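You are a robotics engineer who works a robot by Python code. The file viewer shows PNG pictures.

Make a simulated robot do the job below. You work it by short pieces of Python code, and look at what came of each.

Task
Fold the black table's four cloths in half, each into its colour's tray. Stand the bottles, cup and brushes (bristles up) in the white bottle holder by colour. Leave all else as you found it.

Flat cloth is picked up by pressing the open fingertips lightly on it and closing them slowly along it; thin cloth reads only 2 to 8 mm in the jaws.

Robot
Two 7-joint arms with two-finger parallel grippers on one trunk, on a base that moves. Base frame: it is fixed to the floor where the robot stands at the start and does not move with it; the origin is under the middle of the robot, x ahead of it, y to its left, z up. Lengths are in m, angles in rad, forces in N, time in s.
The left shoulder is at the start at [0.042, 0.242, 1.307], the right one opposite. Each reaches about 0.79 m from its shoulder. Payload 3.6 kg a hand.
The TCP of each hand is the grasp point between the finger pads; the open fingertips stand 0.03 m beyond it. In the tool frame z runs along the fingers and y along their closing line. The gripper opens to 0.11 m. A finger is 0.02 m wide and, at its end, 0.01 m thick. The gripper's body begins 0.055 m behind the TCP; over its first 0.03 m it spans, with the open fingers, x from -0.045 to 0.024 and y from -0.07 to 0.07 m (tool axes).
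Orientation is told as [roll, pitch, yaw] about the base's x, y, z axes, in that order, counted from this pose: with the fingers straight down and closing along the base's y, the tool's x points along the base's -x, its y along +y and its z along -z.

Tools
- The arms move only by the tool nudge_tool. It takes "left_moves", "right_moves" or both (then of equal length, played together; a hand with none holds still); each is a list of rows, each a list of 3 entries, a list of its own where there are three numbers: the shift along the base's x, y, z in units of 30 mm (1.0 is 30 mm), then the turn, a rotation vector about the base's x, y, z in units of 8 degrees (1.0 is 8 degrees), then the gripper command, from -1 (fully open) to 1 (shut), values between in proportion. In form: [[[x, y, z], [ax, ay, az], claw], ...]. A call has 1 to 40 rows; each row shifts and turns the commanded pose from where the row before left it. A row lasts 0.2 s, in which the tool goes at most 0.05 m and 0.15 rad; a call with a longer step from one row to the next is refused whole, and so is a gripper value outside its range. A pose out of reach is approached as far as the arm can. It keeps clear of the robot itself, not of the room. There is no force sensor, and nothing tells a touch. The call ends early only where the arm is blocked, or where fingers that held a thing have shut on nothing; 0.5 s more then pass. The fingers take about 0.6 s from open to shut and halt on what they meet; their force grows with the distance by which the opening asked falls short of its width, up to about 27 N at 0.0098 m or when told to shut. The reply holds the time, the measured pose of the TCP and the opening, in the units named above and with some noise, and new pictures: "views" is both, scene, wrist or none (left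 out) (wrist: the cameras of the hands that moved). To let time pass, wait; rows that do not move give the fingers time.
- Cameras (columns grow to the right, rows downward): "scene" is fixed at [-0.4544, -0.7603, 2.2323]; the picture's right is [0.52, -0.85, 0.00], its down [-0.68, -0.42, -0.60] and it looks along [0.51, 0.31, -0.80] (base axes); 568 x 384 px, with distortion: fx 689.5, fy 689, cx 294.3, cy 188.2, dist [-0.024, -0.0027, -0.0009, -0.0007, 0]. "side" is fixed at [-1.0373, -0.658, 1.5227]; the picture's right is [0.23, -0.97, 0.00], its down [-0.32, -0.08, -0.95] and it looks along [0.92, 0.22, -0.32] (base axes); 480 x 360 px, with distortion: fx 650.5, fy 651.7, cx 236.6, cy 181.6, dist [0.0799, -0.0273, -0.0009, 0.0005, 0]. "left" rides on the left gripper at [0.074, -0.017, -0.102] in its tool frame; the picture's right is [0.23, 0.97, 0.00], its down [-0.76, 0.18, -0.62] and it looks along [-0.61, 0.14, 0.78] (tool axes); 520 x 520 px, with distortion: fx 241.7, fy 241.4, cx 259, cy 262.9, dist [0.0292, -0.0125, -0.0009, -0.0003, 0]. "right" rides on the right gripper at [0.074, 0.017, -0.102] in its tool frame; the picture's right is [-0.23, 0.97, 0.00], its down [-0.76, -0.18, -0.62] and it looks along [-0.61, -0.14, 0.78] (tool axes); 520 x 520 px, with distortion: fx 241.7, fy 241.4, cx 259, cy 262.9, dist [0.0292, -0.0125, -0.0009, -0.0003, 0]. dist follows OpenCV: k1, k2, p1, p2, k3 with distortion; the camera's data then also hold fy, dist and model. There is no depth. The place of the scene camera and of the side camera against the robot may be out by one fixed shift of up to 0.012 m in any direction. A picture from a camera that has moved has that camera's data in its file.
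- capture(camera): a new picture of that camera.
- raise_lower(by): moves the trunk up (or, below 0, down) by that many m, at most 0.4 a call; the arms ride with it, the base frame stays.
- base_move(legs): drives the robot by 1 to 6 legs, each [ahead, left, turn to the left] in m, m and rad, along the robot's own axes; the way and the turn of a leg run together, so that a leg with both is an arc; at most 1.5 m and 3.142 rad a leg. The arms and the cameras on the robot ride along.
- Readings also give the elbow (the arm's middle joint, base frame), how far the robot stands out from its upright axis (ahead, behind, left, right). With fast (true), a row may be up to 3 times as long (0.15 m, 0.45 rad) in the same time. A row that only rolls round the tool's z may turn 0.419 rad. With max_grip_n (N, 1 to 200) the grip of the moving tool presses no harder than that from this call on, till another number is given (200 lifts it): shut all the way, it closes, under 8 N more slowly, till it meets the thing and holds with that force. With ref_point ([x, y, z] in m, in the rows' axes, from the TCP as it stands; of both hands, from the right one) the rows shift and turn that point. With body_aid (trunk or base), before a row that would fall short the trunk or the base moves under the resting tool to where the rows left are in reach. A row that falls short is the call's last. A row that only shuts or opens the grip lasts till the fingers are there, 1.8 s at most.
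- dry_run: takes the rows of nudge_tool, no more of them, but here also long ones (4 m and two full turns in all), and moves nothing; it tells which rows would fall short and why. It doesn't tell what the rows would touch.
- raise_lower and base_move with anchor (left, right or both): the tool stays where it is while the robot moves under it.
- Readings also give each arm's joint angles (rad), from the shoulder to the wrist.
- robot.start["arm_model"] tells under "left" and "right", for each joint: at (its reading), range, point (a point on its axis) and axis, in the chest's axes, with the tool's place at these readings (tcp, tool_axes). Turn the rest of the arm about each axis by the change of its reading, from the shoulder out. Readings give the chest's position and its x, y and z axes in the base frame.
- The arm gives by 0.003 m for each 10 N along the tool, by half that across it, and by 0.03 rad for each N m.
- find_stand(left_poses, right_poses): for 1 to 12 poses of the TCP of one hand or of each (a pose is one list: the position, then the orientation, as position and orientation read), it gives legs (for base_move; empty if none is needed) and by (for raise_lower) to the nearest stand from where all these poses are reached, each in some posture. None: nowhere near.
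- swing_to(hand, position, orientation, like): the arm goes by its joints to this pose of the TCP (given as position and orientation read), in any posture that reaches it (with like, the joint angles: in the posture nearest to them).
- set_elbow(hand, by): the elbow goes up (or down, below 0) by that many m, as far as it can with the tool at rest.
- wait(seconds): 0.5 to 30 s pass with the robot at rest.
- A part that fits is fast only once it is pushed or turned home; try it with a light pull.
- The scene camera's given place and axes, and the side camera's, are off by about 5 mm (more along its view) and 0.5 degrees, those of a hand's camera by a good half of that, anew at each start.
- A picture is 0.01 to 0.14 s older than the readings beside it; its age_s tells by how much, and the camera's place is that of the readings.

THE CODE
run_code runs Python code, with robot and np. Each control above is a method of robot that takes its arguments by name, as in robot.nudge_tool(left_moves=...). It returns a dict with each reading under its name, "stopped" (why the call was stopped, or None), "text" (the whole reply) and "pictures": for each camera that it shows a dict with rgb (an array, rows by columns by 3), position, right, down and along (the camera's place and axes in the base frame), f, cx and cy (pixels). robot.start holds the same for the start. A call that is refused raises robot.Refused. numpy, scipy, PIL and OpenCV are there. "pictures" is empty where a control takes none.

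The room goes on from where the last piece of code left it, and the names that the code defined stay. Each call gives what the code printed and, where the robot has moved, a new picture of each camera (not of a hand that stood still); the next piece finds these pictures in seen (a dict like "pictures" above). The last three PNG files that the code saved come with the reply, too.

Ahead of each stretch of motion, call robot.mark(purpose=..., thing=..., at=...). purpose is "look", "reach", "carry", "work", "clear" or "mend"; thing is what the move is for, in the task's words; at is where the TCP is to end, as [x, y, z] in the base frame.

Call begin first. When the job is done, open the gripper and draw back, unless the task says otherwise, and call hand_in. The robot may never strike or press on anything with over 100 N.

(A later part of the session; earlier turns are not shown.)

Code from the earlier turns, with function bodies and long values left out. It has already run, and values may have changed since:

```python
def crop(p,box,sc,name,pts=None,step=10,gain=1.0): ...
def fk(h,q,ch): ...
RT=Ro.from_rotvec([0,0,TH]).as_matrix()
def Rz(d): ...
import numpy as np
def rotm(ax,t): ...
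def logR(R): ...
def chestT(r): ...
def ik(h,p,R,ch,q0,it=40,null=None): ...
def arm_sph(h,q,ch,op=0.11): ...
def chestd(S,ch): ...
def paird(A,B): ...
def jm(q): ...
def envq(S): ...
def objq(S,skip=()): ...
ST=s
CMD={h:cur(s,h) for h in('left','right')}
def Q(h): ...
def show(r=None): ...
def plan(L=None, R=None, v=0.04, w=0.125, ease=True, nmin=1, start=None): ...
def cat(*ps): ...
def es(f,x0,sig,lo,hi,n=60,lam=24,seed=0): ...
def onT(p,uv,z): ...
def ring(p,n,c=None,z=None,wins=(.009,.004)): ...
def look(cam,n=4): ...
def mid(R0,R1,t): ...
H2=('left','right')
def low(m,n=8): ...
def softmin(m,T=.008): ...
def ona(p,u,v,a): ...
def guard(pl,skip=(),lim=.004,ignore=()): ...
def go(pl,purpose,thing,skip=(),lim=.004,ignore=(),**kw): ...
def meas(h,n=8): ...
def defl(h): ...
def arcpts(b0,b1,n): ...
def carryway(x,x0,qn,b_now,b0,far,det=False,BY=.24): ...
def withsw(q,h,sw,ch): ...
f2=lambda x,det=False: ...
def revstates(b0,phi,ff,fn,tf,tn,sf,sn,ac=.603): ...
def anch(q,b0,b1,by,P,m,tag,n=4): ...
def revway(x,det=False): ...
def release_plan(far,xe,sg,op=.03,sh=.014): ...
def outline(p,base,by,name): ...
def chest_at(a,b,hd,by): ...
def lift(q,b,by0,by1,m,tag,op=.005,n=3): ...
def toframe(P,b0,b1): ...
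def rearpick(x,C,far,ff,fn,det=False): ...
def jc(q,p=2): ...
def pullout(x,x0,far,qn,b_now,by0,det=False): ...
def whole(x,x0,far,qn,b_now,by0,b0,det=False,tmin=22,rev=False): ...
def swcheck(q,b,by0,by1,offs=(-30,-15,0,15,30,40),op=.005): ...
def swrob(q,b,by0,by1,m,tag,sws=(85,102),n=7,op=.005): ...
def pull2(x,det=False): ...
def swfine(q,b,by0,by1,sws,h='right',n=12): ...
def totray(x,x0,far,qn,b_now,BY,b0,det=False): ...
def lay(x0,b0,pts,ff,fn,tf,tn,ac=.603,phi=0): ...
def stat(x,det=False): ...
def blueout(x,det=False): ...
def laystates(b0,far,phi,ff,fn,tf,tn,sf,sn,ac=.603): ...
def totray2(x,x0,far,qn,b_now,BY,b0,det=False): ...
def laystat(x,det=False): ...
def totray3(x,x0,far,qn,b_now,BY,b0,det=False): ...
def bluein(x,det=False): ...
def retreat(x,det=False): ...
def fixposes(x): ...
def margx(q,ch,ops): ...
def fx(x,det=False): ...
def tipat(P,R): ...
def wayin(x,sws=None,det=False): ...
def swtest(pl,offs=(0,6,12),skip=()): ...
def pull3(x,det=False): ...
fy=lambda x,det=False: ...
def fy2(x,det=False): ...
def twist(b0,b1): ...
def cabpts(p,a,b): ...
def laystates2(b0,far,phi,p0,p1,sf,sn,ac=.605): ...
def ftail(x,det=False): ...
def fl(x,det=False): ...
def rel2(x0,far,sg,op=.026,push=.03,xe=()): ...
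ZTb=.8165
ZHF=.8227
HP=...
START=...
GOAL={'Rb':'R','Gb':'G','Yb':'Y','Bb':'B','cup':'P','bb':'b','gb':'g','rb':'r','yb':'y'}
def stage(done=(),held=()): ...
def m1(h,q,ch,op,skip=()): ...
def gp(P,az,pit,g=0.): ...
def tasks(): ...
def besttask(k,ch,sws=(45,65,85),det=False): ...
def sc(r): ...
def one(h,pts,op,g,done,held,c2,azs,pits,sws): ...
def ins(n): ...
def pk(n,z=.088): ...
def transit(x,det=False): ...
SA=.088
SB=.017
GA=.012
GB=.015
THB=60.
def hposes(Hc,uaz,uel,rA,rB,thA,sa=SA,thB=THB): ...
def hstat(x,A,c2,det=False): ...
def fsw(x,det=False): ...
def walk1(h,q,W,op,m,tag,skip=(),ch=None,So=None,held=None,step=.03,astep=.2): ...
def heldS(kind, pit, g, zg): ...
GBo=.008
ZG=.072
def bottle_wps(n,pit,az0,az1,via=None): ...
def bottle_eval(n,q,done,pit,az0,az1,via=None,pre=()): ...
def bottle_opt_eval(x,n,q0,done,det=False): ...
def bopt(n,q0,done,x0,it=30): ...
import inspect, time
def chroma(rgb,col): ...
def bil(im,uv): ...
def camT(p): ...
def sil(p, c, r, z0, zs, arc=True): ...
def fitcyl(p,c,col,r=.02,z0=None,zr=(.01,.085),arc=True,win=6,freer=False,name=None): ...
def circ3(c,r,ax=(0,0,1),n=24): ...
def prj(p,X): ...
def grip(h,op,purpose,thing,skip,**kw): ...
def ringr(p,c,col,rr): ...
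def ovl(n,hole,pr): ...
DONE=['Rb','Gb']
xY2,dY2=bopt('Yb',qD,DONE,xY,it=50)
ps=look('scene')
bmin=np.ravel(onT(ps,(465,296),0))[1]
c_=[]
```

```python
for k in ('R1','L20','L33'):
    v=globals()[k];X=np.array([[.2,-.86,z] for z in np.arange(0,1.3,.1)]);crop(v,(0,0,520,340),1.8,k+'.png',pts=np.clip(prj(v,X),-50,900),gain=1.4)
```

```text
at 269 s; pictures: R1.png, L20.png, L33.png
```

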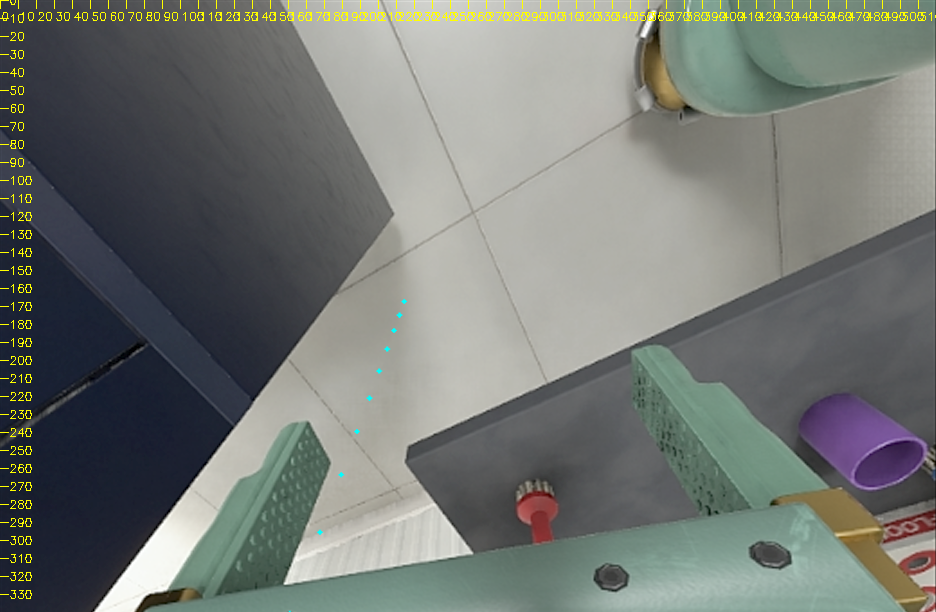

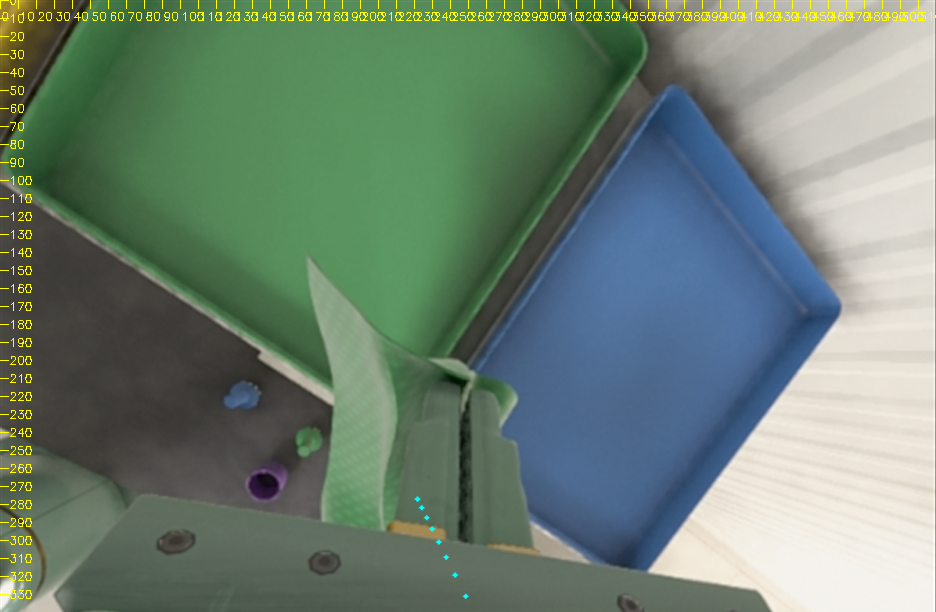

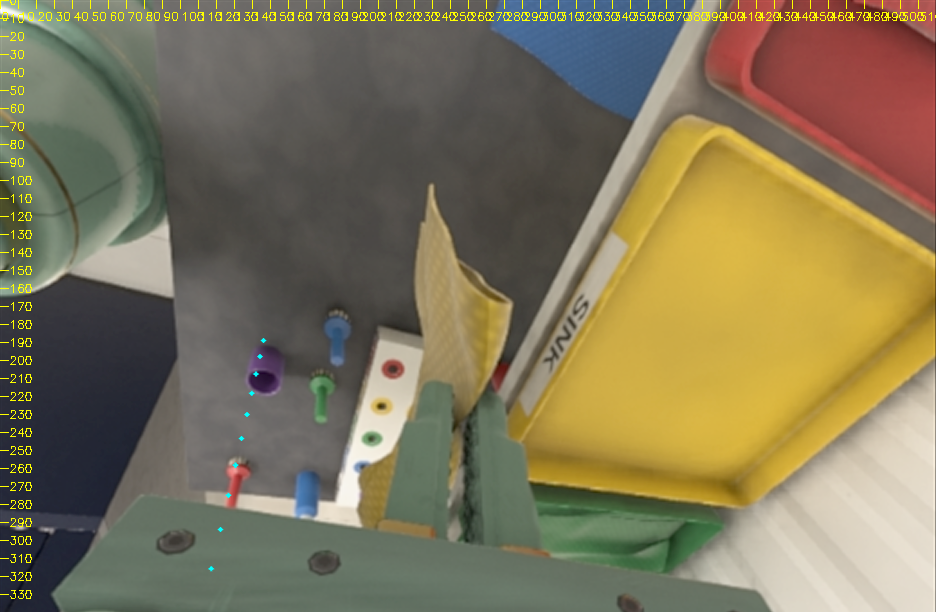

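```python
START['Yb']=(.691,-.582)
W=bottle_opt_eval(xY2,'Yb',Q('right'),DONE,True)[-1];stage(DONE)
pl=plan(R=[(*W[0],.062),(*W[1],.062),(*W[2],.062,.6)],v=.036)
r=go(pl,'reach','yellow bottle',skip=('Yb',),lim=.018)
pr=look('right',8);print(defl('right'))
X=np.vstack([circ3([*START['Yb'],ZTb+z],r_) for z,r_ in ((0,.0205),(.09,.0205),(.122,.012),(.142,.003))])
crop(pr,(160,130,330,320),5,'r.png',pts=prj(pr,X))
```

```text
N 12 [('r:brB0', (0.0236, 9)), ('r:Gb', (0.0243, 0)), ('r:Gb#c', (0.0249, 0)), ('r:Gb#t', (0.0284, 5)), ('r:Bb#t', (0.0296, 2)), ('r:yb#t', (0.034, 11))] {'right': [0.6, 0.63, -1.01, 0.95, -0.33, -0.51, -1.31]}
t 271.7 stopped None base [ 0.016 -0.335 14.747] chest z 1.368 pitch 2.0
  left [ 0.3632 -0.0089  1.1522] dcmd [ 0.2 -0.4  0. ] 0.000 op 0.0445 q [ 1.16  1.13 -1.21  2.15  1.71 -1.4  -2.56] sw 81 tfyellow 55 0.065
  right [ 0.6845 -0.5822  0.8925] dcmd [ 0.4 -0.2 -0.1] 0.008 op 0.0616 q [ 0.59  0.63 -1.    0.95 -0.32 -0.5  -1.32] sw 63 brB0 55 0.025
(array([ 0.9706, -0.1158,  0.2606]), array([5.8488, 2.3695, 2.4212]))
at 272 s; pictures: scene, right, side, r.png
```

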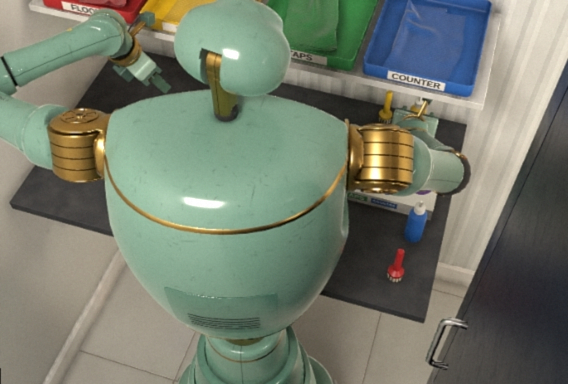

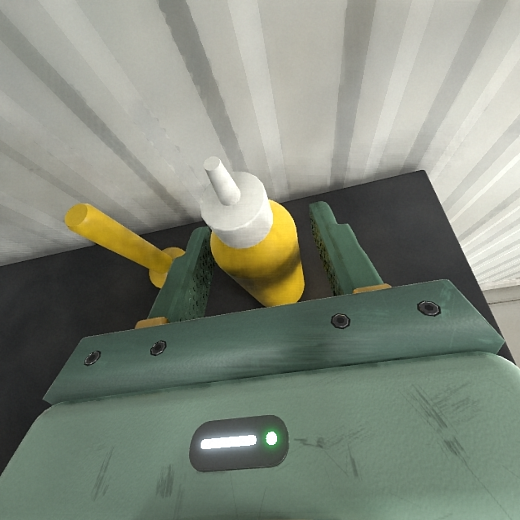

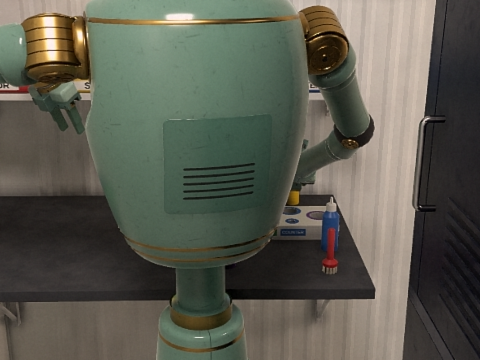

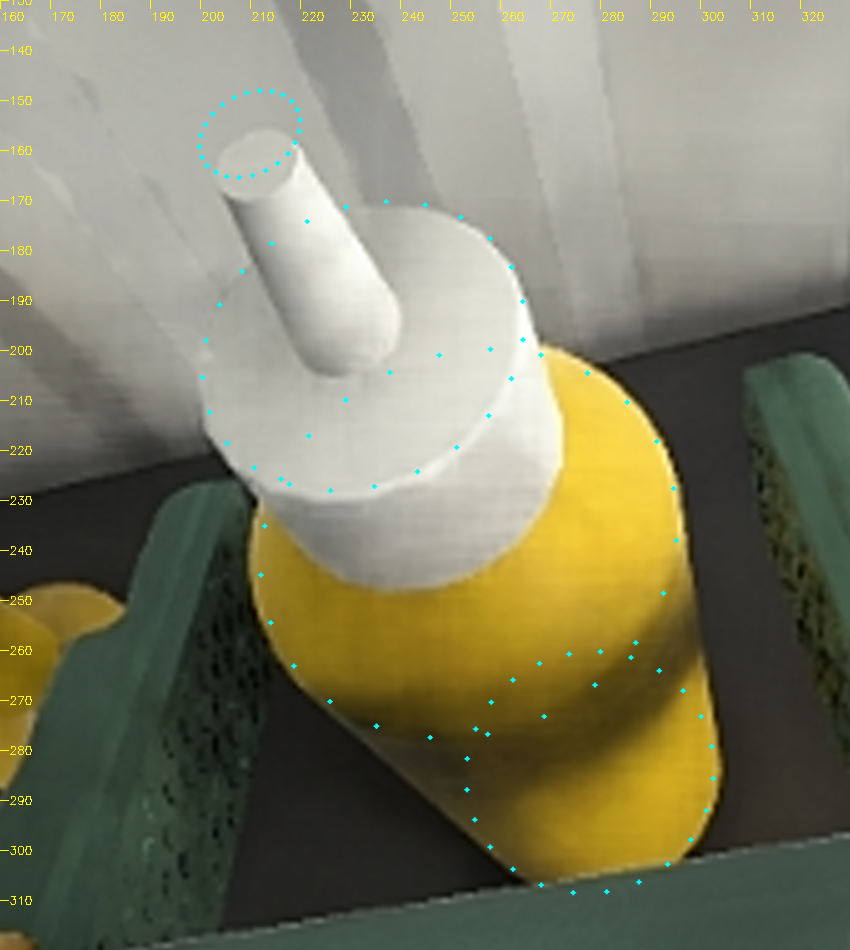

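```python
pr_y0=pr
print('yb',fitcyl(pr,START['yb'],'Y',r=.0078,zr=(.045,.1),arc=False))
r=grip('right',0,'reach','yellow bottle',('Yb',),max_grip_n=12)
pr=look('right',8);pr_y1=pr
X=np.vstack([circ3([*START['Yb'],ZTb+z],r_) for z,r_ in ((0,.0205),(.09,.0205),(.122,.012),(.142,.003))])
crop(pr,(160,130,330,320),5,'r.png',pts=prj(pr,X));print(defl('right'))
stage(DONE,['Yb']);pit=xY2[0]
pl=plan(R=[(*w,0) for w in W[3:6]],v=.033)
print([np.round(x[0]+GBo*x[1][:,2]-[0,0,ZG],3).tolist() for x in pl['right']])
m={};walk1('right',Q('right'),pl['right'],.042,m,'C',held=heldS('bottle',pit,GBo,ZG),step=.01);print(low(m,5));guard(pl)
```

```text
yb (array([ 0.7136, -0.499 ]), 0.0078, 0.2, 28)
N 1 [('r:brB0', (0.0266, 0)), ('r:Gb#t', (0.041, 0)), ('r:Gb#c', (0.0411, 0)), ('r:back', (0.0442, 0)), ('r:Gb', (0.0445, 0)), ('r:holder', (0.0485, 0))] {'right': [0.59, 0.62, -1.0, 0.95, -0.33, -0.51, -1.32]}
t 273.1 stopped None base [ 0.016 -0.335 14.747] chest z 1.369 pitch 1.9
  left [ 0.363  -0.0089  1.1523] dcmd [-0.1 -0.3  0.1] 0.000 op 0.0445 q [ 1.16  1.13 -1.21  2.15  1.71 -1.4  -2.56] sw 81 tfyellow 55 0.065
  right [ 0.6839 -0.582   0.8925] dcmd [-0.2 -0.1 -0.1] 0.005 op 0.0417 q [ 0.59  0.62 -0.99  0.95 -0.34 -0.5  -1.31] sw 63 brB0 55 0.026
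(array([0.4285, 0.0199, 0.0834]), array([-1.1788, -4.3599,  2.7591]))
[[0.69, -0.579, 0.831], [0.687, -0.571, 0.857], [0.681, -0.557, 0.876], [0.673, -0.529, 0.89], [0.662, -0.494, 0.901], [0.65, -0.459, 0.91], [0.635, -0.433, 0.914], [0.618, -0.422, 0.914], [0.594, -0.417, 0.907], [0.563, -0.413, 0.893], [0.536, -0.411, 0.877], [0.522, -0.411, 0.869]]
{'Cheld': 0.026, 'Chand': 0.026, 'Cobj': 0.027, 'Carm': 0.031, 'Csing': 0.044}
N 12 [('r:Rb#t', (0.0206, 8)), ('r:Gb#t', (0.0229, 8)), ('r:brB0', (0.023, 0)), ('r:Rb#c', (0.0288, 9)), ('r:yb#t', (0.0329, 3)), ('r:shelf', (0.0335, 7))] {'right': [0.34, 0.51, -1.02, 1.72, -0.09, -1.47, -1.2]}
at 273 s; pictures: scene, right, side, r.png
```

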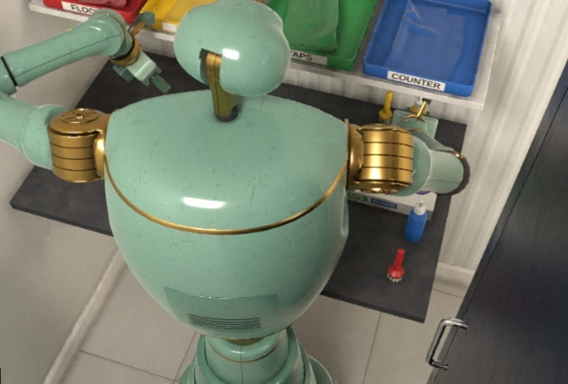

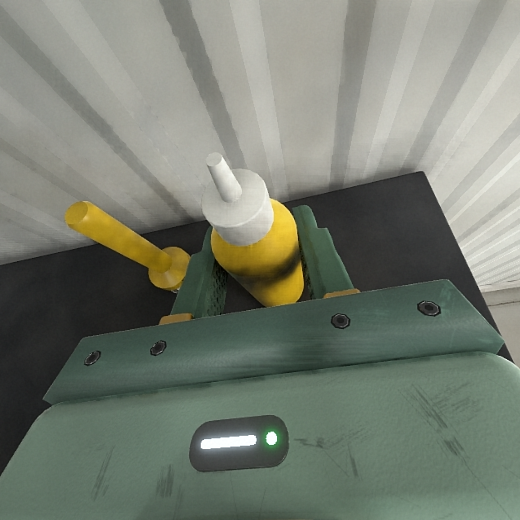

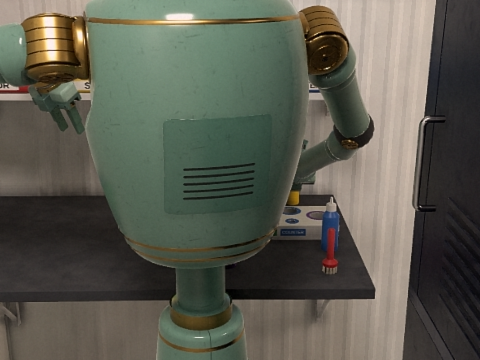

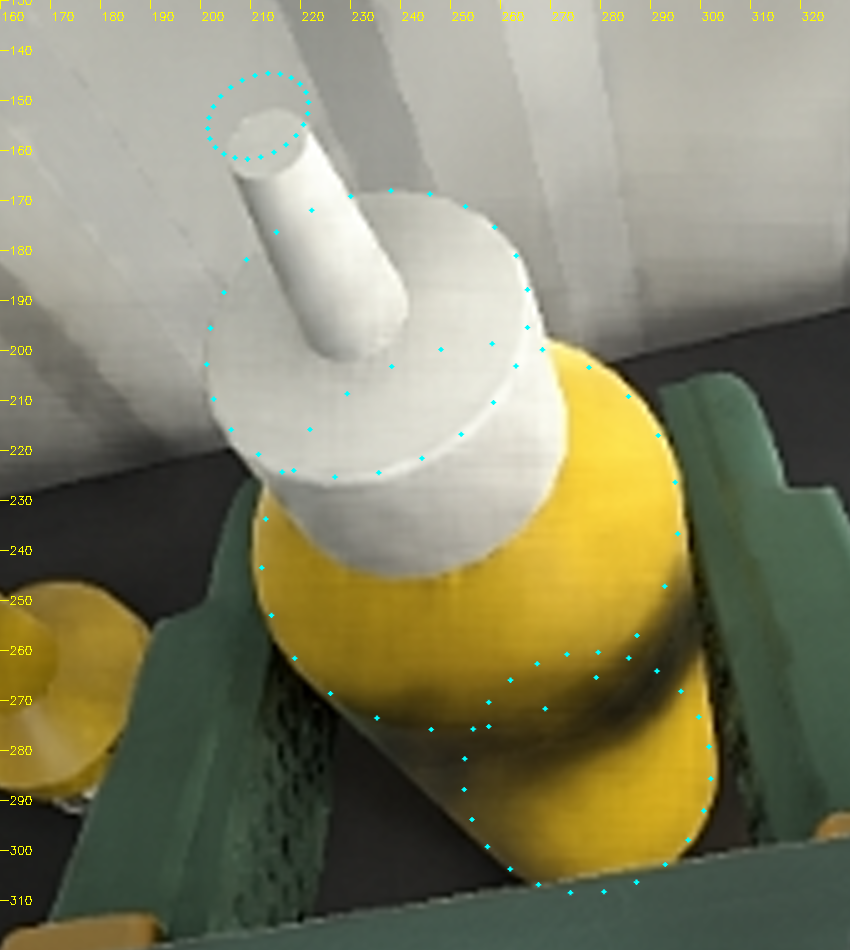

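```python
e=np.r_[HP['Y'],ZHF+ZG];az1=xY2[2]
pl=plan(R=[(*w,0) for w in W[3:5]]+[(*gp(e+[0,0,.043],az1,pit,GBo),0)],v=.03)
r=go(pl,'carry','yellow bottle',lim=.017)
pr=look('right',8);print(defl('right'))
p_,R_=meas('right');bc=p_+GBo*R_[:,2]
X=np.vstack([circ3([*bc[:2],bc[2]-ZG],.021),circ3([*HP['Y'],.857],.0312,n=36),circ3([*bc[:2],bc[2]-ZG+.122],.012)])
crop(pr,(180,150,340,330),5.5,'r.png',pts=prj(pr,X));crop(pr,(220,240,330,320),8,'r2.png')
for n in 'RGB':
    try:print(n,HP[n],ring(pr,n))
    except Exception as ex:print(n,ex)
```

```text
N 13 [('r:Rb#t', (0.0187, 9)), ('r:brB0', (0.0231, 0)), ('r:Gb#t', (0.0233, 9)), ('r:Rb#c', (0.0283, 10)), ('r:shelf', (0.0328, 7)), ('r:Gb#c', (0.0339, 9))] {'right': [0.34, 0.51, -1.02, 1.7, -0.1, -1.46, -1.2]}
t 276.2 stopped None base [ 0.016 -0.335 14.747] chest z 1.368 pitch 2.0
  left [ 0.3632 -0.0089  1.1523] dcmd [ 0.1 -0.3  0.1] 0.000 op 0.0445 q [ 1.16  1.13 -1.21  2.15  1.71 -1.4  -2.56] sw 81 tfyellow 55 0.065
  right [ 0.5146 -0.4106  0.9417] dcmd [-0.8 -0.1 -0.1] 0.004 op 0.0413 q [ 0.34  0.52 -1.03  1.71 -0.1  -1.46 -1.19] sw 63 holder 24 0.063
(array([-0.2518, -0.1273,  0.1341]), array([3.7032, 0.0047, 2.0293]))
R (0.5199, -0.3354) None
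G (0.5228, -0.4858) None
B (0.5232, -0.5604) (array([ 0.5233, -0.5608,  0.857 ]), np.float64(0.03143205396926741), 53)
at 276 s; pictures: scene, right, side, r.png, r2.png
```

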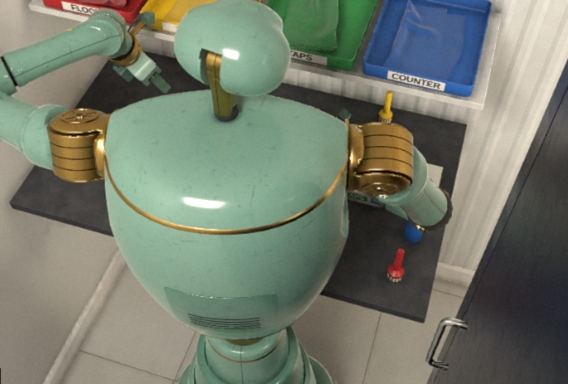

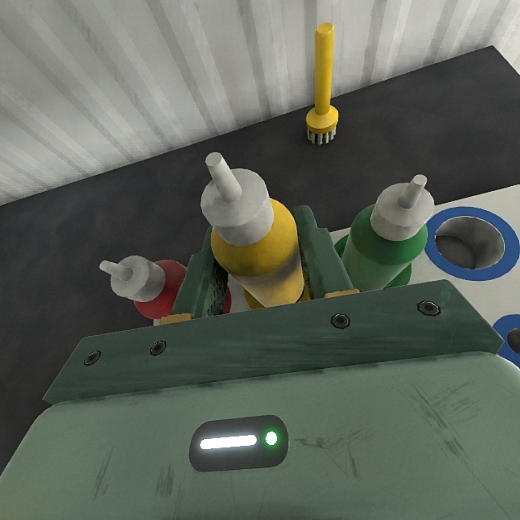

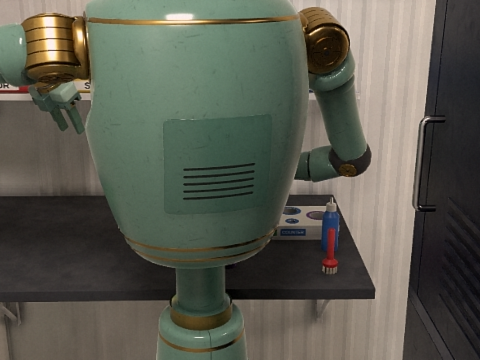

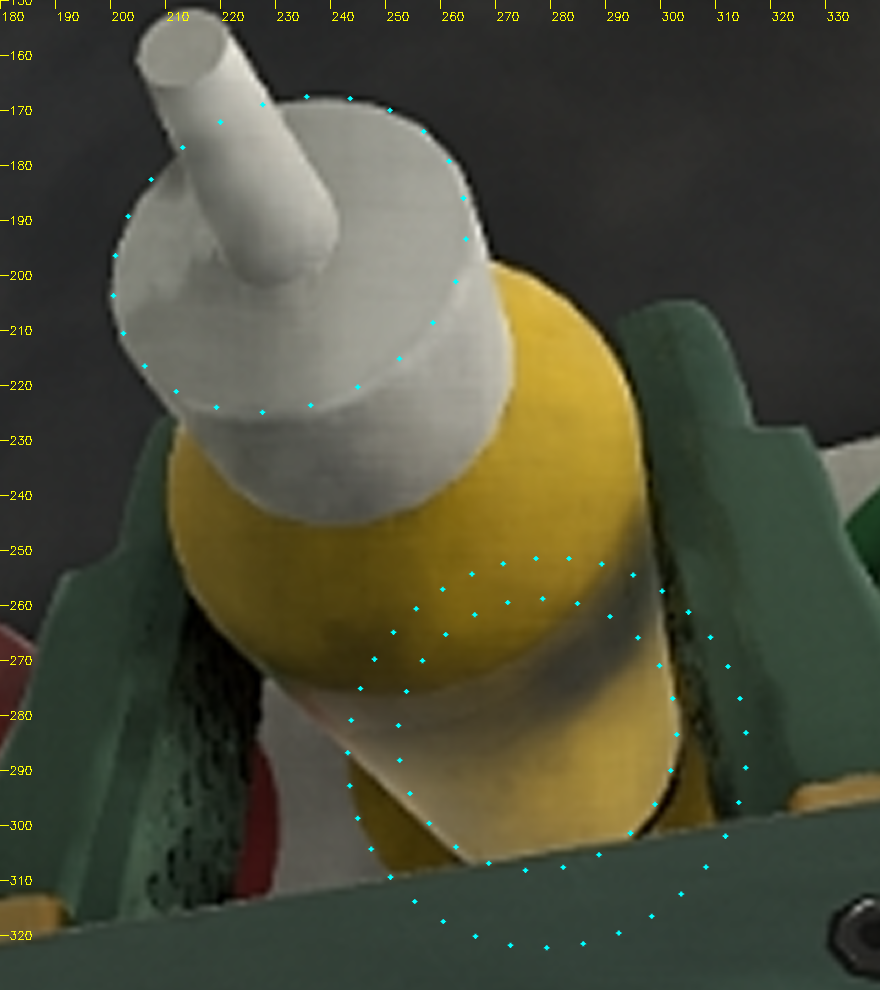

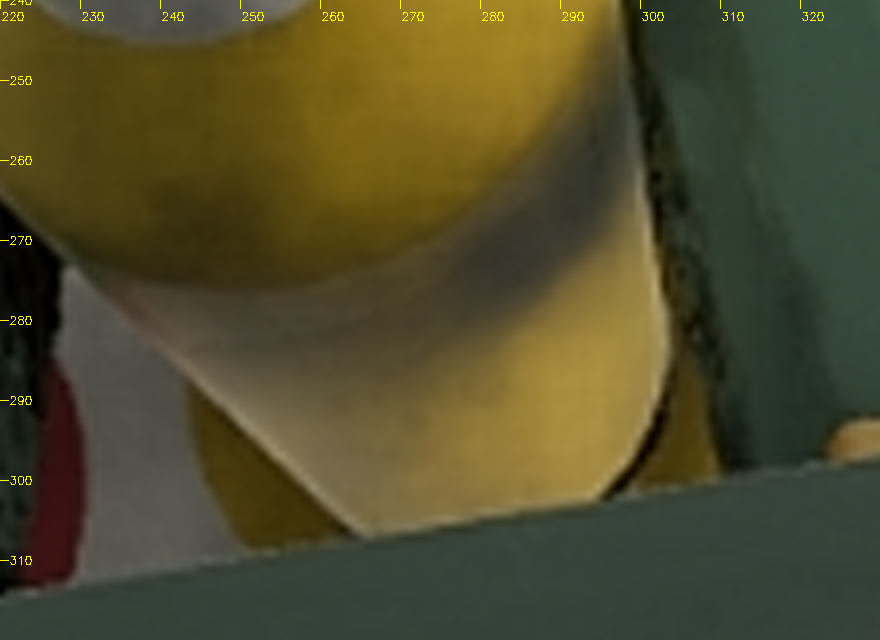

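```python
e=np.r_[.523,-.4107,ZHF+ZG]
pl=plan(R=[(*gp(e+[0,0,.039],az1,pit,GBo),0),(*gp(e+[0,0,.0003],az1,pit,GBo),0)],v=.012)
r=go(pl,'carry','yellow bottle',lim=.012)
pr=look('right',8);print(defl('right'))
crop(pr,(180,150,340,330),5.5,'r2.png')
```

```text
N 6 [('r:gb#t', (0.0186, 5)), ('r:holder', (0.0194, 5)), ('r:Rb', (0.0296, 5)), ('r:Rb#c', (0.0326, 4)), ('r:Gb', (0.0384, 5)), ('r:Rb#t', (0.0406, 2))] {'right': [0.35, 0.47, -1.08, 1.54, -0.2, -1.36, -1.12]}
t 277.7 stopped None base [ 0.016 -0.335 14.747] chest z 1.368 pitch 2.0
  left [ 0.3632 -0.0089  1.1522] dcmd [ 0.1 -0.3  0. ] 0.000 op 0.0445 q [ 1.16  1.13 -1.21  2.15  1.71 -1.4  -2.56] sw 81 tfyellow 55 0.064
  right [ 0.5159 -0.4098  0.8989] dcmd [-0.2  0.6 -0.2] 0.004 op 0.0413 q [ 0.34  0.47 -1.07  1.54 -0.2  -1.35 -1.12] sw 64 holder 24 0.019
(array([ 0.1097,  0.8623, -0.1286]), array([ 3.8954, -0.6611,  1.8351]))
at 278 s; pictures: scene, right, side, r2.png
```

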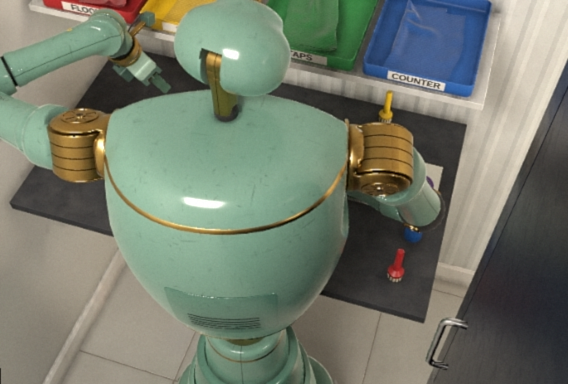

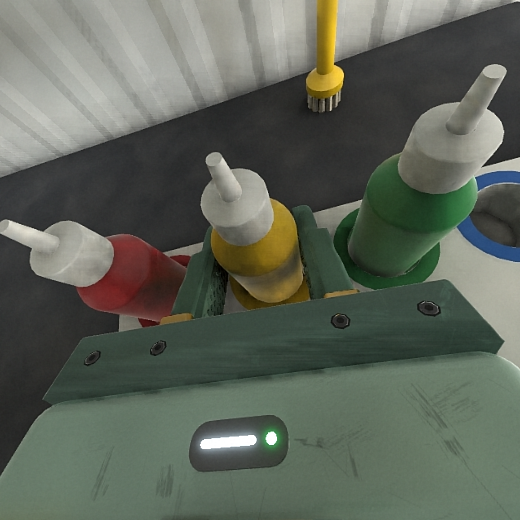

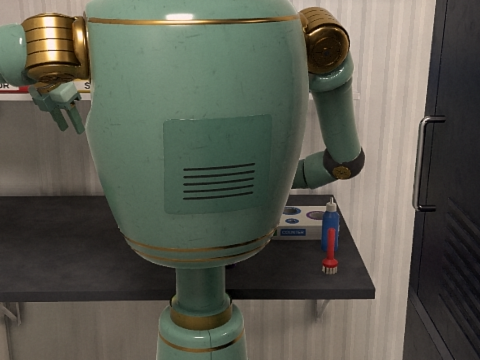

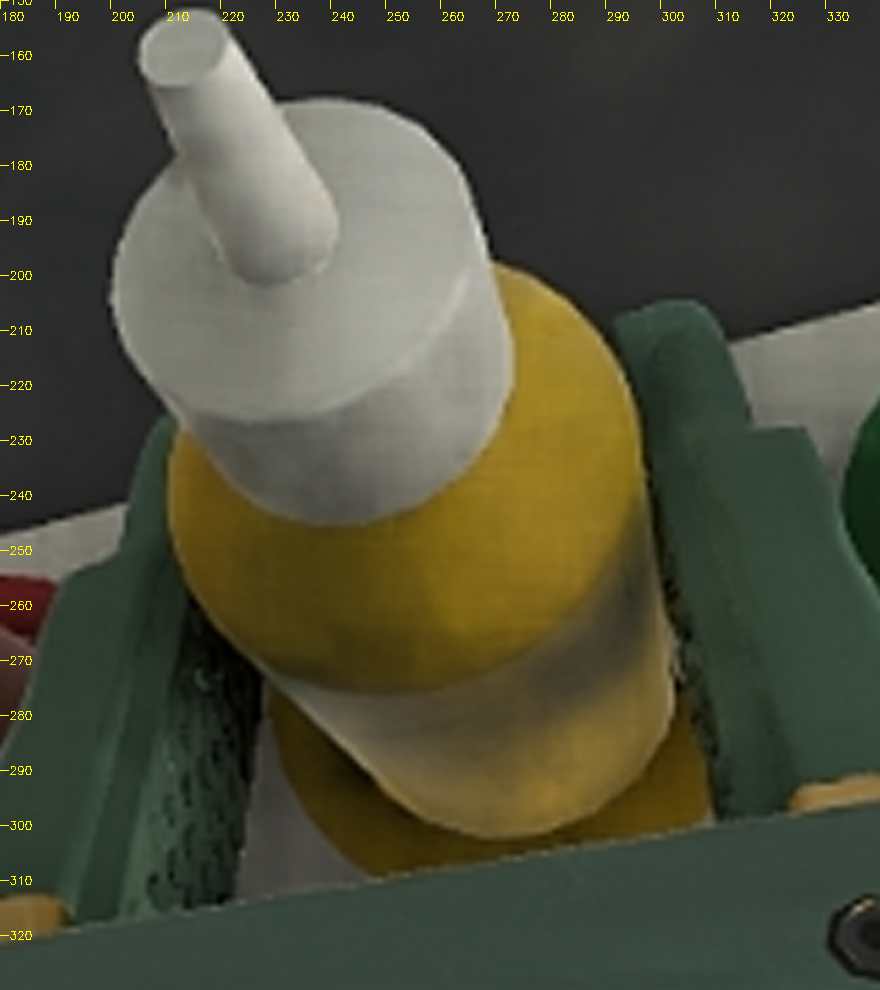

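```python
DONE=['Rb','Gb','Yb'];START['yb']=(.7136,-.499);HP['Y']=(.5228,-.4105)
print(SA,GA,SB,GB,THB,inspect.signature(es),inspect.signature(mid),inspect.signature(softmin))
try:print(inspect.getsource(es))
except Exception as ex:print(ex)
LB=.1075;oth=lambda h:'left' if h=='right' else 'right'
def heldB(th=THB,g=GB,sb=SB):
    upv=np.array([np.sin(np.radians(th)),0,-np.cos(np.radians(th))]);c=np.array([0,0,g])
    return np.array([[*(c-(s-sb)*upv),r] for s,r in [(.008,.018),(.022,.018),(.05,.008),(.075,.008),(.1,.008)]])
def via(P0,P1,d,t):
    return ((P0[0]+P1[0])/2+np.array(d),mid(P0[1],P1[1],t))
def wlk(h,q,W,op,m,tag,skip=(),ch=None,So=None,held=None,step=.035,astep=.25):
    p0,R0=fk(h,q,ch)[:2];J=0
    for p,R in [w[:2] for w in W]:
        rv=logR(R@R0.T);an=np.linalg.norm(rv);n=max(1,int(np.ceil(max(np.linalg.norm(p-p0)/step,an/astep))))
        for t in np.linspace(0,1,n+1)[1:]:
            P=p0+(p-p0)*t;Rr=rotm(rv/(an+1e-12),an*t)@R0;q1,e=ik(h,P,Rr,ch,q,it=6);J+=np.abs(q1-q).max();q=q1
            S=arm_sph(h,q,ch,op);D=envq(S).copy();D[11:37,0]+=.02;D[11:37,6]+=.02
            mm={'arm':D[:11].min()-.005,'hand':D[11:].min()+.003,'obj':objq(S,skip).min()+.008,'jm':jm(q)*.2,'str':.12*(q[3]-.4),'sing':.1*(abs(q[5])-.05),'ch':chestd(S[3:],ch).min()+.005,'e':.1-5*e}
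            if So is not None:mm['pair']=paird(S,So)+.012
            if held is not None:
                Sh=np.c_[P+held[:,:3]@Rr.T,held[:,3]];mm['held']=objq(Sh,skip).min()+.008
                if tag in ('C','c'):mm['hh']=envq(Sh)[:,6].min()+.015
            for k,v in mm.items():
                if v<m.get(tag+k,1):m[tag+k]=v
        p0,R0=p,R
    m['_J']=m.get('_J',0)+J
    return q
def brush_wps(x,n,A,q0,ch):
    B=oth(A);thA,azA=x[:2];PA,PB,u=hposes(x[2:5],x[5],x[6],x[7],x[8],thA);s=np.r_[START[n],ZTb+SA];G=gp(s,azA,thA,GA)
    A0=(G[0]-.045*G[1][:,2]+[0,0,.008],G[1]);Lf=(G[0]+[0,0,.03],G[1]);cA=fk(A,q0[A],ch)[:2];cB=fk(B,q0[B],ch)[:2]
    pre=(PB[0]-.05*PB[1][:,2],PB[1]);RA=(PA[0]-.045*PA[1][:,2]-.025*u,PA[1])
    e=np.r_[HP[GOAL[n]],ZHF+LB-SB];E=gp(e,x[9],THB,GB);hv=(E[0]+[0,0,.048],E[1]);D=(E[0]-.04*(Rz(x[9])@[1,0,0])+[0,0,.035],E[1])
    return dict(vA=via(cA,A0,x[10:13],x[13]),A0=A0,G=G,Lf=Lf,vL=via(Lf,PA,x[14:17],x[17]),PA=PA,RA=RA,vB=via(cB,pre,x[18:21],x[21]),pre=pre,PB=PB,vC=via(PB,hv,x[22:25],x[25]),hv=hv,E=E,D=D,u=u)
def brush_eval(x,n,A,q0,done,det=False,part='AB'):
    ch=chestT(ST);B=oth(A);w=brush_wps(x,n,A,q0,ch);m={};q={}
    stage(done)
    q['pre']=wlk(B,q0[B],[w['vB'],w['pre']],.06,m,'p',ch=ch);Sp=arm_sph(B,q['pre'],ch,.06)
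    q['A0']=wlk(A,q0[A],[w['vA'],w['A0']],.04,m,'A',ch=ch);q['G']=wlk(A,q['A0'],[w['G']],.04,m,'B',skip=(n,),ch=ch,So=Sp)
    stage(done,[n]);hs=heldS('brush',x[0],GA,SA)
    q['Lf']=wlk(A,q['G'],[w['Lf']],.016,m,'L',held=hs,ch=ch,So=Sp);q['PA']=wlk(A,q['Lf'],[w['vL'],w['PA']],.016,m,'C',held=hs,ch=ch,So=Sp)
    q['PB']=wlk(B,q['pre'],[w['PB']],.06,m,'h',ch=ch,So=arm_sph(A,q['PA'],ch,.016),step=.06)
    q['RA']=wlk(A,q['PA'],[w['RA']],.04,m,'r',ch=ch,step=.08);hb=heldB()
    q['hv']=wlk(B,q['PB'],[w['vC'],w['hv']],.036,m,'c',held=hb,ch=ch,So=arm_sph(A,q['RA'],ch,.04)+[0,.04*(1 if A=='left' else -1),0,0]);q['E']=wlk(B,q['hv'],[w['E']],.036,m,'i',ch=ch,step=.06)
    stage(list(done)+[n]);q['D']=wlk(B,q['E'],[w['D']],.05,m,'D',skip=(n,),ch=ch,step=.06)
    J=m.pop('_J');m['chh']=m.get('chh',1)+.02
    pts=lambda ks,p0:np.linalg.norm(np.diff([p0]+[w[k][0] for k in ks],axis=0),axis=1).sum()
    L=pts(['vA','A0','G','Lf','vL','PA'],fk(A,q0[A],ch)[0])+pts(['vB','pre','PB','vC','hv'],fk(B,q0[B],ch)[0])
    c=-softmin({k:min(v,.05) for k,v in m.items()},.004)+.015*L+.0012*J
    return (c,low(m,10),round(L,3),round(J,2),q,w) if det else c
stage(DONE);DrY=gp(e-.055*(Rz(az1)@[1,0,0])+[0,0,.045],az1,pit,GBo)
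m={};qD=walk1('right',Q('right'),[DrY],.054,m,'D',skip=('Yb',),step=.01);print(low(m,4))
q0={'left':Q('left'),'right':qD}
x0=np.array([40,-50,.355,-.395,1.02,-90,0,45,35,5, 0,0,.03,.5, 0,0,0,.5, -.02,0,.02,.5, 0,0,.02,.5])
t0=time.time();d_=brush_eval(x0,'gb','left',q0,DONE,True);print(time.time()-t0,d_[:4]);print({k:v.round(2).tolist() for k,v in d_[4].items()})
```

```text
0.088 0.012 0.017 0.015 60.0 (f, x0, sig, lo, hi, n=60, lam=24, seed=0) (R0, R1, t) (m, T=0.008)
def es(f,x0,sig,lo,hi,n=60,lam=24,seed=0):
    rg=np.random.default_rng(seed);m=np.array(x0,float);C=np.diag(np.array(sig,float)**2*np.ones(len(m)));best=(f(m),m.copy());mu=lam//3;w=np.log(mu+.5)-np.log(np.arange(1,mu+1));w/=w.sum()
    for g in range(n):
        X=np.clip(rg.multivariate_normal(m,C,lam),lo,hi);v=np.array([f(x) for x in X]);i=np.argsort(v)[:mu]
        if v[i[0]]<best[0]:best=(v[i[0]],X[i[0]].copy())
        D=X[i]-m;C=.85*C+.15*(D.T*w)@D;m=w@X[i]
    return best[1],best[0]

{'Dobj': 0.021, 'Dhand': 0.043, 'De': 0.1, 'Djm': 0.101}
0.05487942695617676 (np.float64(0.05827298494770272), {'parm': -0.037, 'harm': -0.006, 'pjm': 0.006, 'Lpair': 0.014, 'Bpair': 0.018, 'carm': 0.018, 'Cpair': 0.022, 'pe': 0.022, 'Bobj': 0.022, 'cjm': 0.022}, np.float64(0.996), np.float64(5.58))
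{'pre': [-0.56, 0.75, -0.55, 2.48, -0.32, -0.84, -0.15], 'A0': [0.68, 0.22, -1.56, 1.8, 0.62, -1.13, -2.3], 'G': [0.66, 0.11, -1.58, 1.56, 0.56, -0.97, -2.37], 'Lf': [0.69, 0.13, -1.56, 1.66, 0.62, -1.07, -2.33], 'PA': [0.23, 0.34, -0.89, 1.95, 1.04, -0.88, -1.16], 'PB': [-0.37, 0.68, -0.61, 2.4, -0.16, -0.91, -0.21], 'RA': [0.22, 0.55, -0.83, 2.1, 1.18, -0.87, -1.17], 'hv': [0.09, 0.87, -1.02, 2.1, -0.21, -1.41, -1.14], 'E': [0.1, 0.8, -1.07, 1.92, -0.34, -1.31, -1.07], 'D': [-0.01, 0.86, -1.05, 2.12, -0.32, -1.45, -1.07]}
at 278 s; pictures: none, as the robot has not moved
```

```python
show()
SG=np.array([4,10,.015,.02,.02,8,8,8,8,6, .015,.015,.015,.08, .012,.012,.012,.08, .012,.012,.012,.08, .012,.012,.012,.08])
LO=np.array([15,-110,.26,-.55,.96,-140,-50,-20,-20,-35, -.1,-.1,-.05,.2, -.08,-.08,-.04,.2, -.1,-.1,-.05,.2, -.08,-.08,-.04,.2])
HI=np.array([60,10,.45,-.22,1.12,-40,50,100,100,45, .1,.1,.1,.9, .08,.08,.08,.8, .1,.1,.1,.8, .08,.08,.08,.8])
def sub_es(f,x0,idx,sg,lo,hi,n,lam=15,seed=0):
    x0=np.array(x0,float);idx=list(idx)
    def g(y):
        x=x0.copy();x[idx]=y;return f(x)
    y,c=es(g,x0[idx],np.array(sg)[idx],np.array(lo)[idx],np.array(hi)[idx],n=n,lam=lam,seed=seed);x=x0.copy();x[idx]=y;return x,c
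fg=lambda x:brush_eval(x,'gb','left',q0,DONE)
x0[3]=-.36;x0[2]=.37
t0=time.time();xg1,c=sub_es(fg,x0,range(10),SG,LO,HI,70,18);d_=brush_eval(xg1,'gb','left',q0,DONE,True);print(time.time()-t0,np.round(xg1,3).tolist(),d_[:4]);stage(DONE)
```

```text
t 277.7 stopped None base [ 0.016 -0.335 14.747] chest z 1.368 pitch 2.0
  left [ 0.3632 -0.0089  1.1522] dcmd [ 0.1 -0.3  0. ] 0.000 op 0.0445 q [ 1.16  1.13 -1.21  2.15  1.71 -1.4  -2.56] sw 81 tfyellow 55 0.064
  right [ 0.5159 -0.4098  0.8989] dcmd [-0.2  0.6 -0.2] 0.004 op 0.0413 q [ 0.34  0.47 -1.07  1.54 -0.2  -1.35 -1.12] sw 64 holder 24 0.019
96.8324465751648 [30.704, -35.654, 0.441, -0.433, 0.966, -81.327, 2.148, 74.533, 48.156, 2.689, 0.0, 0.0, 0.03, 0.5, 0.0, 0.0, 0.0, 0.5, -0.02, 0.0, 0.02, 0.5, 0.0, 0.0, 0.02, 0.5] (np.float64(-0.008264664214482036), {'Aobj': 0.029, 'Cobj': 0.043, 'Bobj': 0.043, 'pobj': 0.044, 'pjm': 0.044, 'Ach': 0.046, 'parm': 0.048, 'Ajm': 0.048, 'chh': 0.048, 'iobj': 0.05}, np.float64(0.828), np.float64(5.5))
at 278 s; pictures: none, as the robot has not moved
```

```python
t0=time.time();xg2,c=sub_es(fg,xg1,[0,1]+list(range(10,26)),SG*.7,LO,HI,55,18);d_=brush_eval(xg2,'gb','left',q0,DONE,True);print(time.time()-t0,np.round(xg2,3).tolist(),d_[:4]);stage(DONE)
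print({k:v.round(2).tolist() for k,v in d_[4].items()})
for k,v in d_[5].items():
    if k!='u':print(k,v[0].round(3),'z',v[1][:,2].round(2),'x',v[1][:,0].round(2))
```

```text
53.81506538391113 [30.664, -35.765, 0.441, -0.433, 0.966, -81.327, 2.148, 74.533, 48.156, 2.689, 0.008, 0.006, 0.003, 0.373, -0.015, -0.009, 0.007, 0.531, -0.012, -0.003, -0.004, 0.451, -0.002, -0.004, -0.002, 0.32] (np.float64(-0.009098331881564982), {'Aobj': 0.029, 'pobj': 0.043, 'Bobj': 0.043, 'Cobj': 0.045, 'Ach': 0.047, 'Cheld': 0.048, 'chh': 0.048, 'iobj': 0.05, 'pjm': 0.051, 'Cpair': 0.051}, np.float64(0.809), np.float64(5.09))
{'pre': [-0.25, 0.96, -0.38, 2.25, 0.68, -0.77, -0.62], 'A0': [0.75, 0.07, -1.62, 1.75, 0.76, -1.49, -1.86], 'G': [0.73, 0.0, -1.66, 1.52, 0.67, -1.29, -1.95], 'Lf': [0.76, 0.01, -1.62, 1.62, 0.73, -1.39, -1.92], 'PA': [0.47, 0.09, -0.9, 1.31, 1.57, -0.94, -1.17], 'PB': [-0.09, 0.83, -0.5, 2.09, 0.67, -0.78, -0.7], 'RA': [0.45, 0.27, -0.85, 1.51, 1.65, -1.01, -1.11], 'hv': [-0.0, 0.8, -0.89, 2.1, -0.23, -1.4, -1.22], 'E': [0.01, 0.74, -0.95, 1.92, -0.36, -1.29, -1.14], 'D': [-0.1, 0.79, -0.93, 2.12, -0.34, -1.43, -1.15]}
vA [ 0.352 -0.191  1.06 ] z [ 0.39 -0.26 -0.88] x [ 0.74 -0.49  0.47]
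A0 [ 0.325 -0.385  0.962] z [ 0.41 -0.3  -0.86] x [ 0.7  -0.5   0.51]
G [ 0.344 -0.398  0.915] z [ 0.41 -0.3  -0.86] x [ 0.7  -0.5   0.51]
Lf [ 0.344 -0.398  0.945] z [ 0.41 -0.3  -0.86] x [ 0.7  -0.5   0.51]
vL [ 0.371 -0.384  0.964] z [ 0.13 -0.63 -0.77] x [ 0.91  0.39 -0.17]
PA [ 0.427 -0.353  0.969] z [ 0.27 -0.85 -0.46] x [ 0.15  0.51 -0.85]
RA [ 0.412 -0.29   0.989] z [ 0.27 -0.85 -0.46] x [ 0.15  0.51 -0.85]
vB [ 0.423 -0.441  0.972] z [ 0.67  0.17 -0.72] x [ 0.65 -0.6   0.47]
pre [ 0.409 -0.47   1.009] z [ 0.5   0.56 -0.66] x [ 0.46 -0.82 -0.34]
PB [ 0.434 -0.442  0.976] z [ 0.5   0.56 -0.66] x [ 0.46 -0.82 -0.34]
vC [ 0.431 -0.468  0.97 ] z [ 0.59  0.35 -0.73] x [ 0.64 -0.76  0.15]
hv [ 0.434 -0.486  0.969] z [ 0.87  0.04 -0.5 ] x [0.5  0.02 0.87]
E [ 0.434 -0.486  0.921] z [ 0.87  0.04 -0.5 ] x [0.5  0.02 0.87]
D [ 0.394 -0.488  0.956] z [ 0.87  0.04 -0.5 ] x [0.5  0.02 0.87]
at 278 s; pictures: none, as the robot has not moved
```

```python
stage(DONE)
p,R=CMD['right'][:2]
pl=cat({'right':[(p,R,.054)]*2},plan(R=[(*DrY,.055)],v=.03,start={'right':(p,R,.054)}))
r=go(pl,'clear','yellow bottle',skip=('Yb',),lim=.01)
pr=look('right',8);crop(pr,(0,0,520,340),2,'r.png',step=20)
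pl_=look('left',8);crop(pl_,(0,0,520,340),2,'l.png',step=20)
for n in 'Byg':print(n,HP[n],ring(pr,n))
```

```text
N 6 [('r:Rb', (0.0129, 0)), ('r:Gb', (0.0137, 1)), ('r:gb#t', (0.0186, 1)), ('r:holder', (0.0194, 1)), ('r:Rb#c', (0.0199, 0)), ('r:Gb#c', (0.0207, 1))] {'right': [0.22, 0.51, -1.03, 1.84, -0.16, -1.58, -1.16]}
t 279.7 stopped None base [ 0.016 -0.335 14.747] chest z 1.368 pitch 2.0
  left [ 0.3632 -0.0089  1.1522] dcmd [ 0.1 -0.3  0. ] 0.000 op 0.0445 q [ 1.16  1.13 -1.21  2.15  1.71 -1.4  -2.56] sw 81 tfyellow 55 0.065
  right [ 0.461  -0.4078  0.9435] dcmd [-0.2 -0.3 -0.3] 0.005 op 0.0534 q [ 0.21  0.51 -1.03  1.84 -0.16 -1.57 -1.16] sw 62 holder 24 0.064
B (0.5232, -0.5604) (array([ 0.5234, -0.5608,  0.857 ]), np.float64(0.03144863901759102), 72)
y (0.4463, -0.4104) (array([ 0.4477, -0.4109,  0.857 ]), np.float64(0.018236672442101996), 32)
g (0.4467, -0.4856) None
at 280 s; pictures: scene, right, side, r.png, l.png
```

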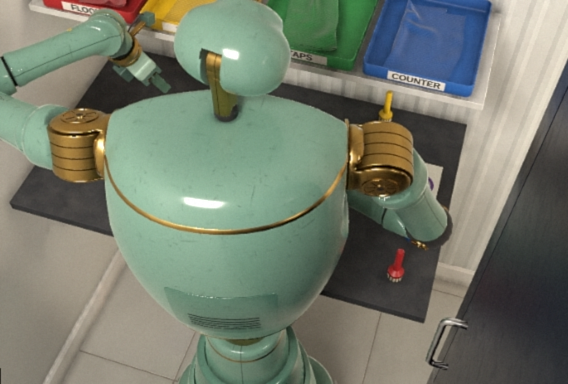

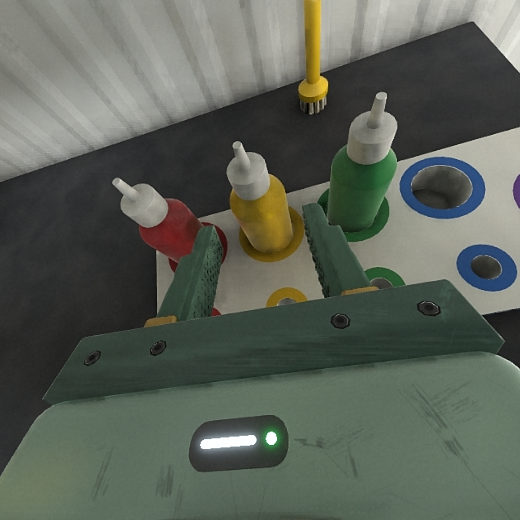

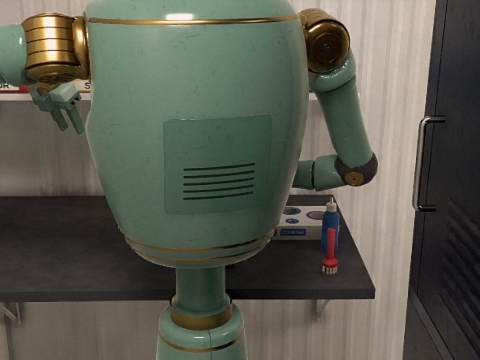

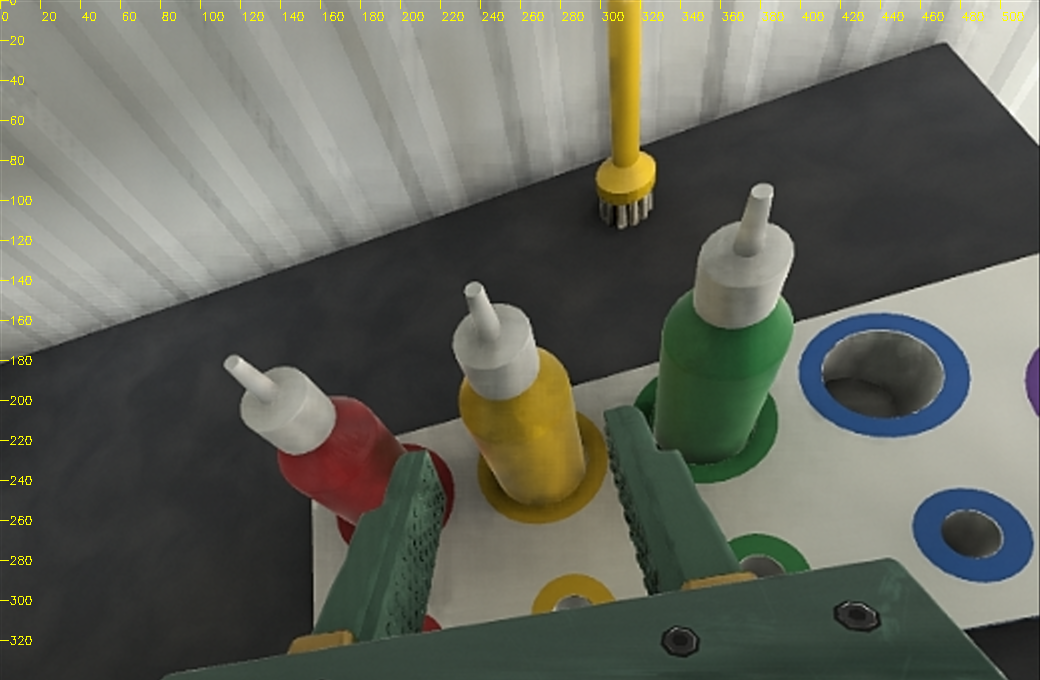

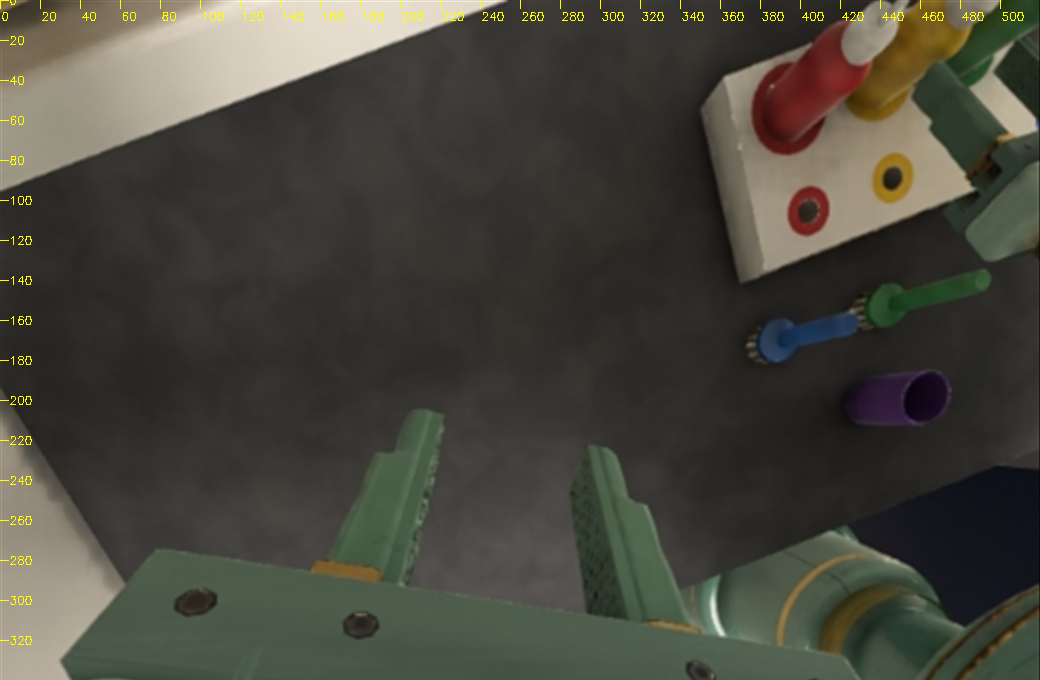

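```python
HP.update({'y':(.4477,-.4107),'g':(.448,-.4857),'b':(.4483,-.5608),'r':(.4472,-.3357),'B':(.5234,-.5606)})
print('gb',onT(pl_,(490.5,139.5),ZTb+LB),onT(pl_,(424,160),ZTb+LB),[ring(pl_,n) for n in 'ry'])
q0={h:Q(h) for h in H2};d_=brush_eval(xg2,'gb','left',q0,DONE,True);w=d_[5];print(d_[:4]);stage(DONE)
pl=plan(L=[(*w['vA'],.042),(*w['A0'],.04)],R=[(*w['vB'],.058),(*w['pre'],.06)])
for h in pl:print(h,[np.round(x[0],3).tolist() for x in pl[h]])
pl={'right':pl['right'],'left':pl['left']}
guard(pl)
```

```text
gb [[ 0.3487 -0.4018  0.924 ]] [[ 0.3561 -0.2963  0.924 ]] [(array([ 0.4447, -0.3332,  0.857 ]), np.float64(0.018065140507794557), 72), (array([ 0.4452, -0.4087,  0.857 ]), np.float64(0.018151573419873883), 65)]
(np.float64(-0.009107067959891484), {'Aobj': 0.029, 'pobj': 0.043, 'Bobj': 0.043, 'Cobj': 0.045, 'Ach': 0.047, 'Cheld': 0.048, 'chh': 0.048, 'iobj': 0.049, 'Cpair': 0.051, 'pjm': 0.051}, np.float64(0.809), np.float64(5.08))
left [[0.363, -0.021, 1.146], [0.362, -0.046, 1.133], [0.36, -0.077, 1.118], [0.358, -0.108, 1.102], [0.356, -0.138, 1.087], [0.354, -0.167, 1.072], [0.352, -0.195, 1.058], [0.349, -0.223, 1.044], [0.346, -0.251, 1.03], [0.342, -0.278, 1.016], [0.339, -0.304, 1.003], [0.335, -0.33, 0.99], [0.331, -0.355, 0.977], [0.327, -0.375, 0.967], [0.325, -0.385, 0.962]]
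right [[0.458, -0.41, 0.946], [0.451, -0.415, 0.949], [0.444, -0.421, 0.954], [0.437, -0.427, 0.959], [0.431, -0.432, 0.963], [0.426, -0.437, 0.968], [0.423, -0.442, 0.973], [0.42, -0.446, 0.978], [0.417, -0.451, 0.983], [0.414, -0.455, 0.988], [0.412, -0.459, 0.993], [0.41, -0.463, 0.998], [0.409, -0.466, 1.003], [0.409, -0.469, 1.007], [0.409, -0.47, 1.009]]
N 15 [('l:gb#t', (0.0211, 14)), ('r:jm', (0.0249, 11)), ('r:gb#t', (0.0267, 0)), ('r:Yb', (0.028, 0)), ('l:jm', (0.0287, 3)), ('r:Yb#c', (0.0317, 0))] {'right': [-0.24, 0.97, -0.38, 2.25, 0.67, -0.77, -0.62], 'left': [0.75, 0.07, -1.62, 1.75, 0.76, -1.49, -1.86]}
at 280 s; pictures: none, as the robot has not moved
```

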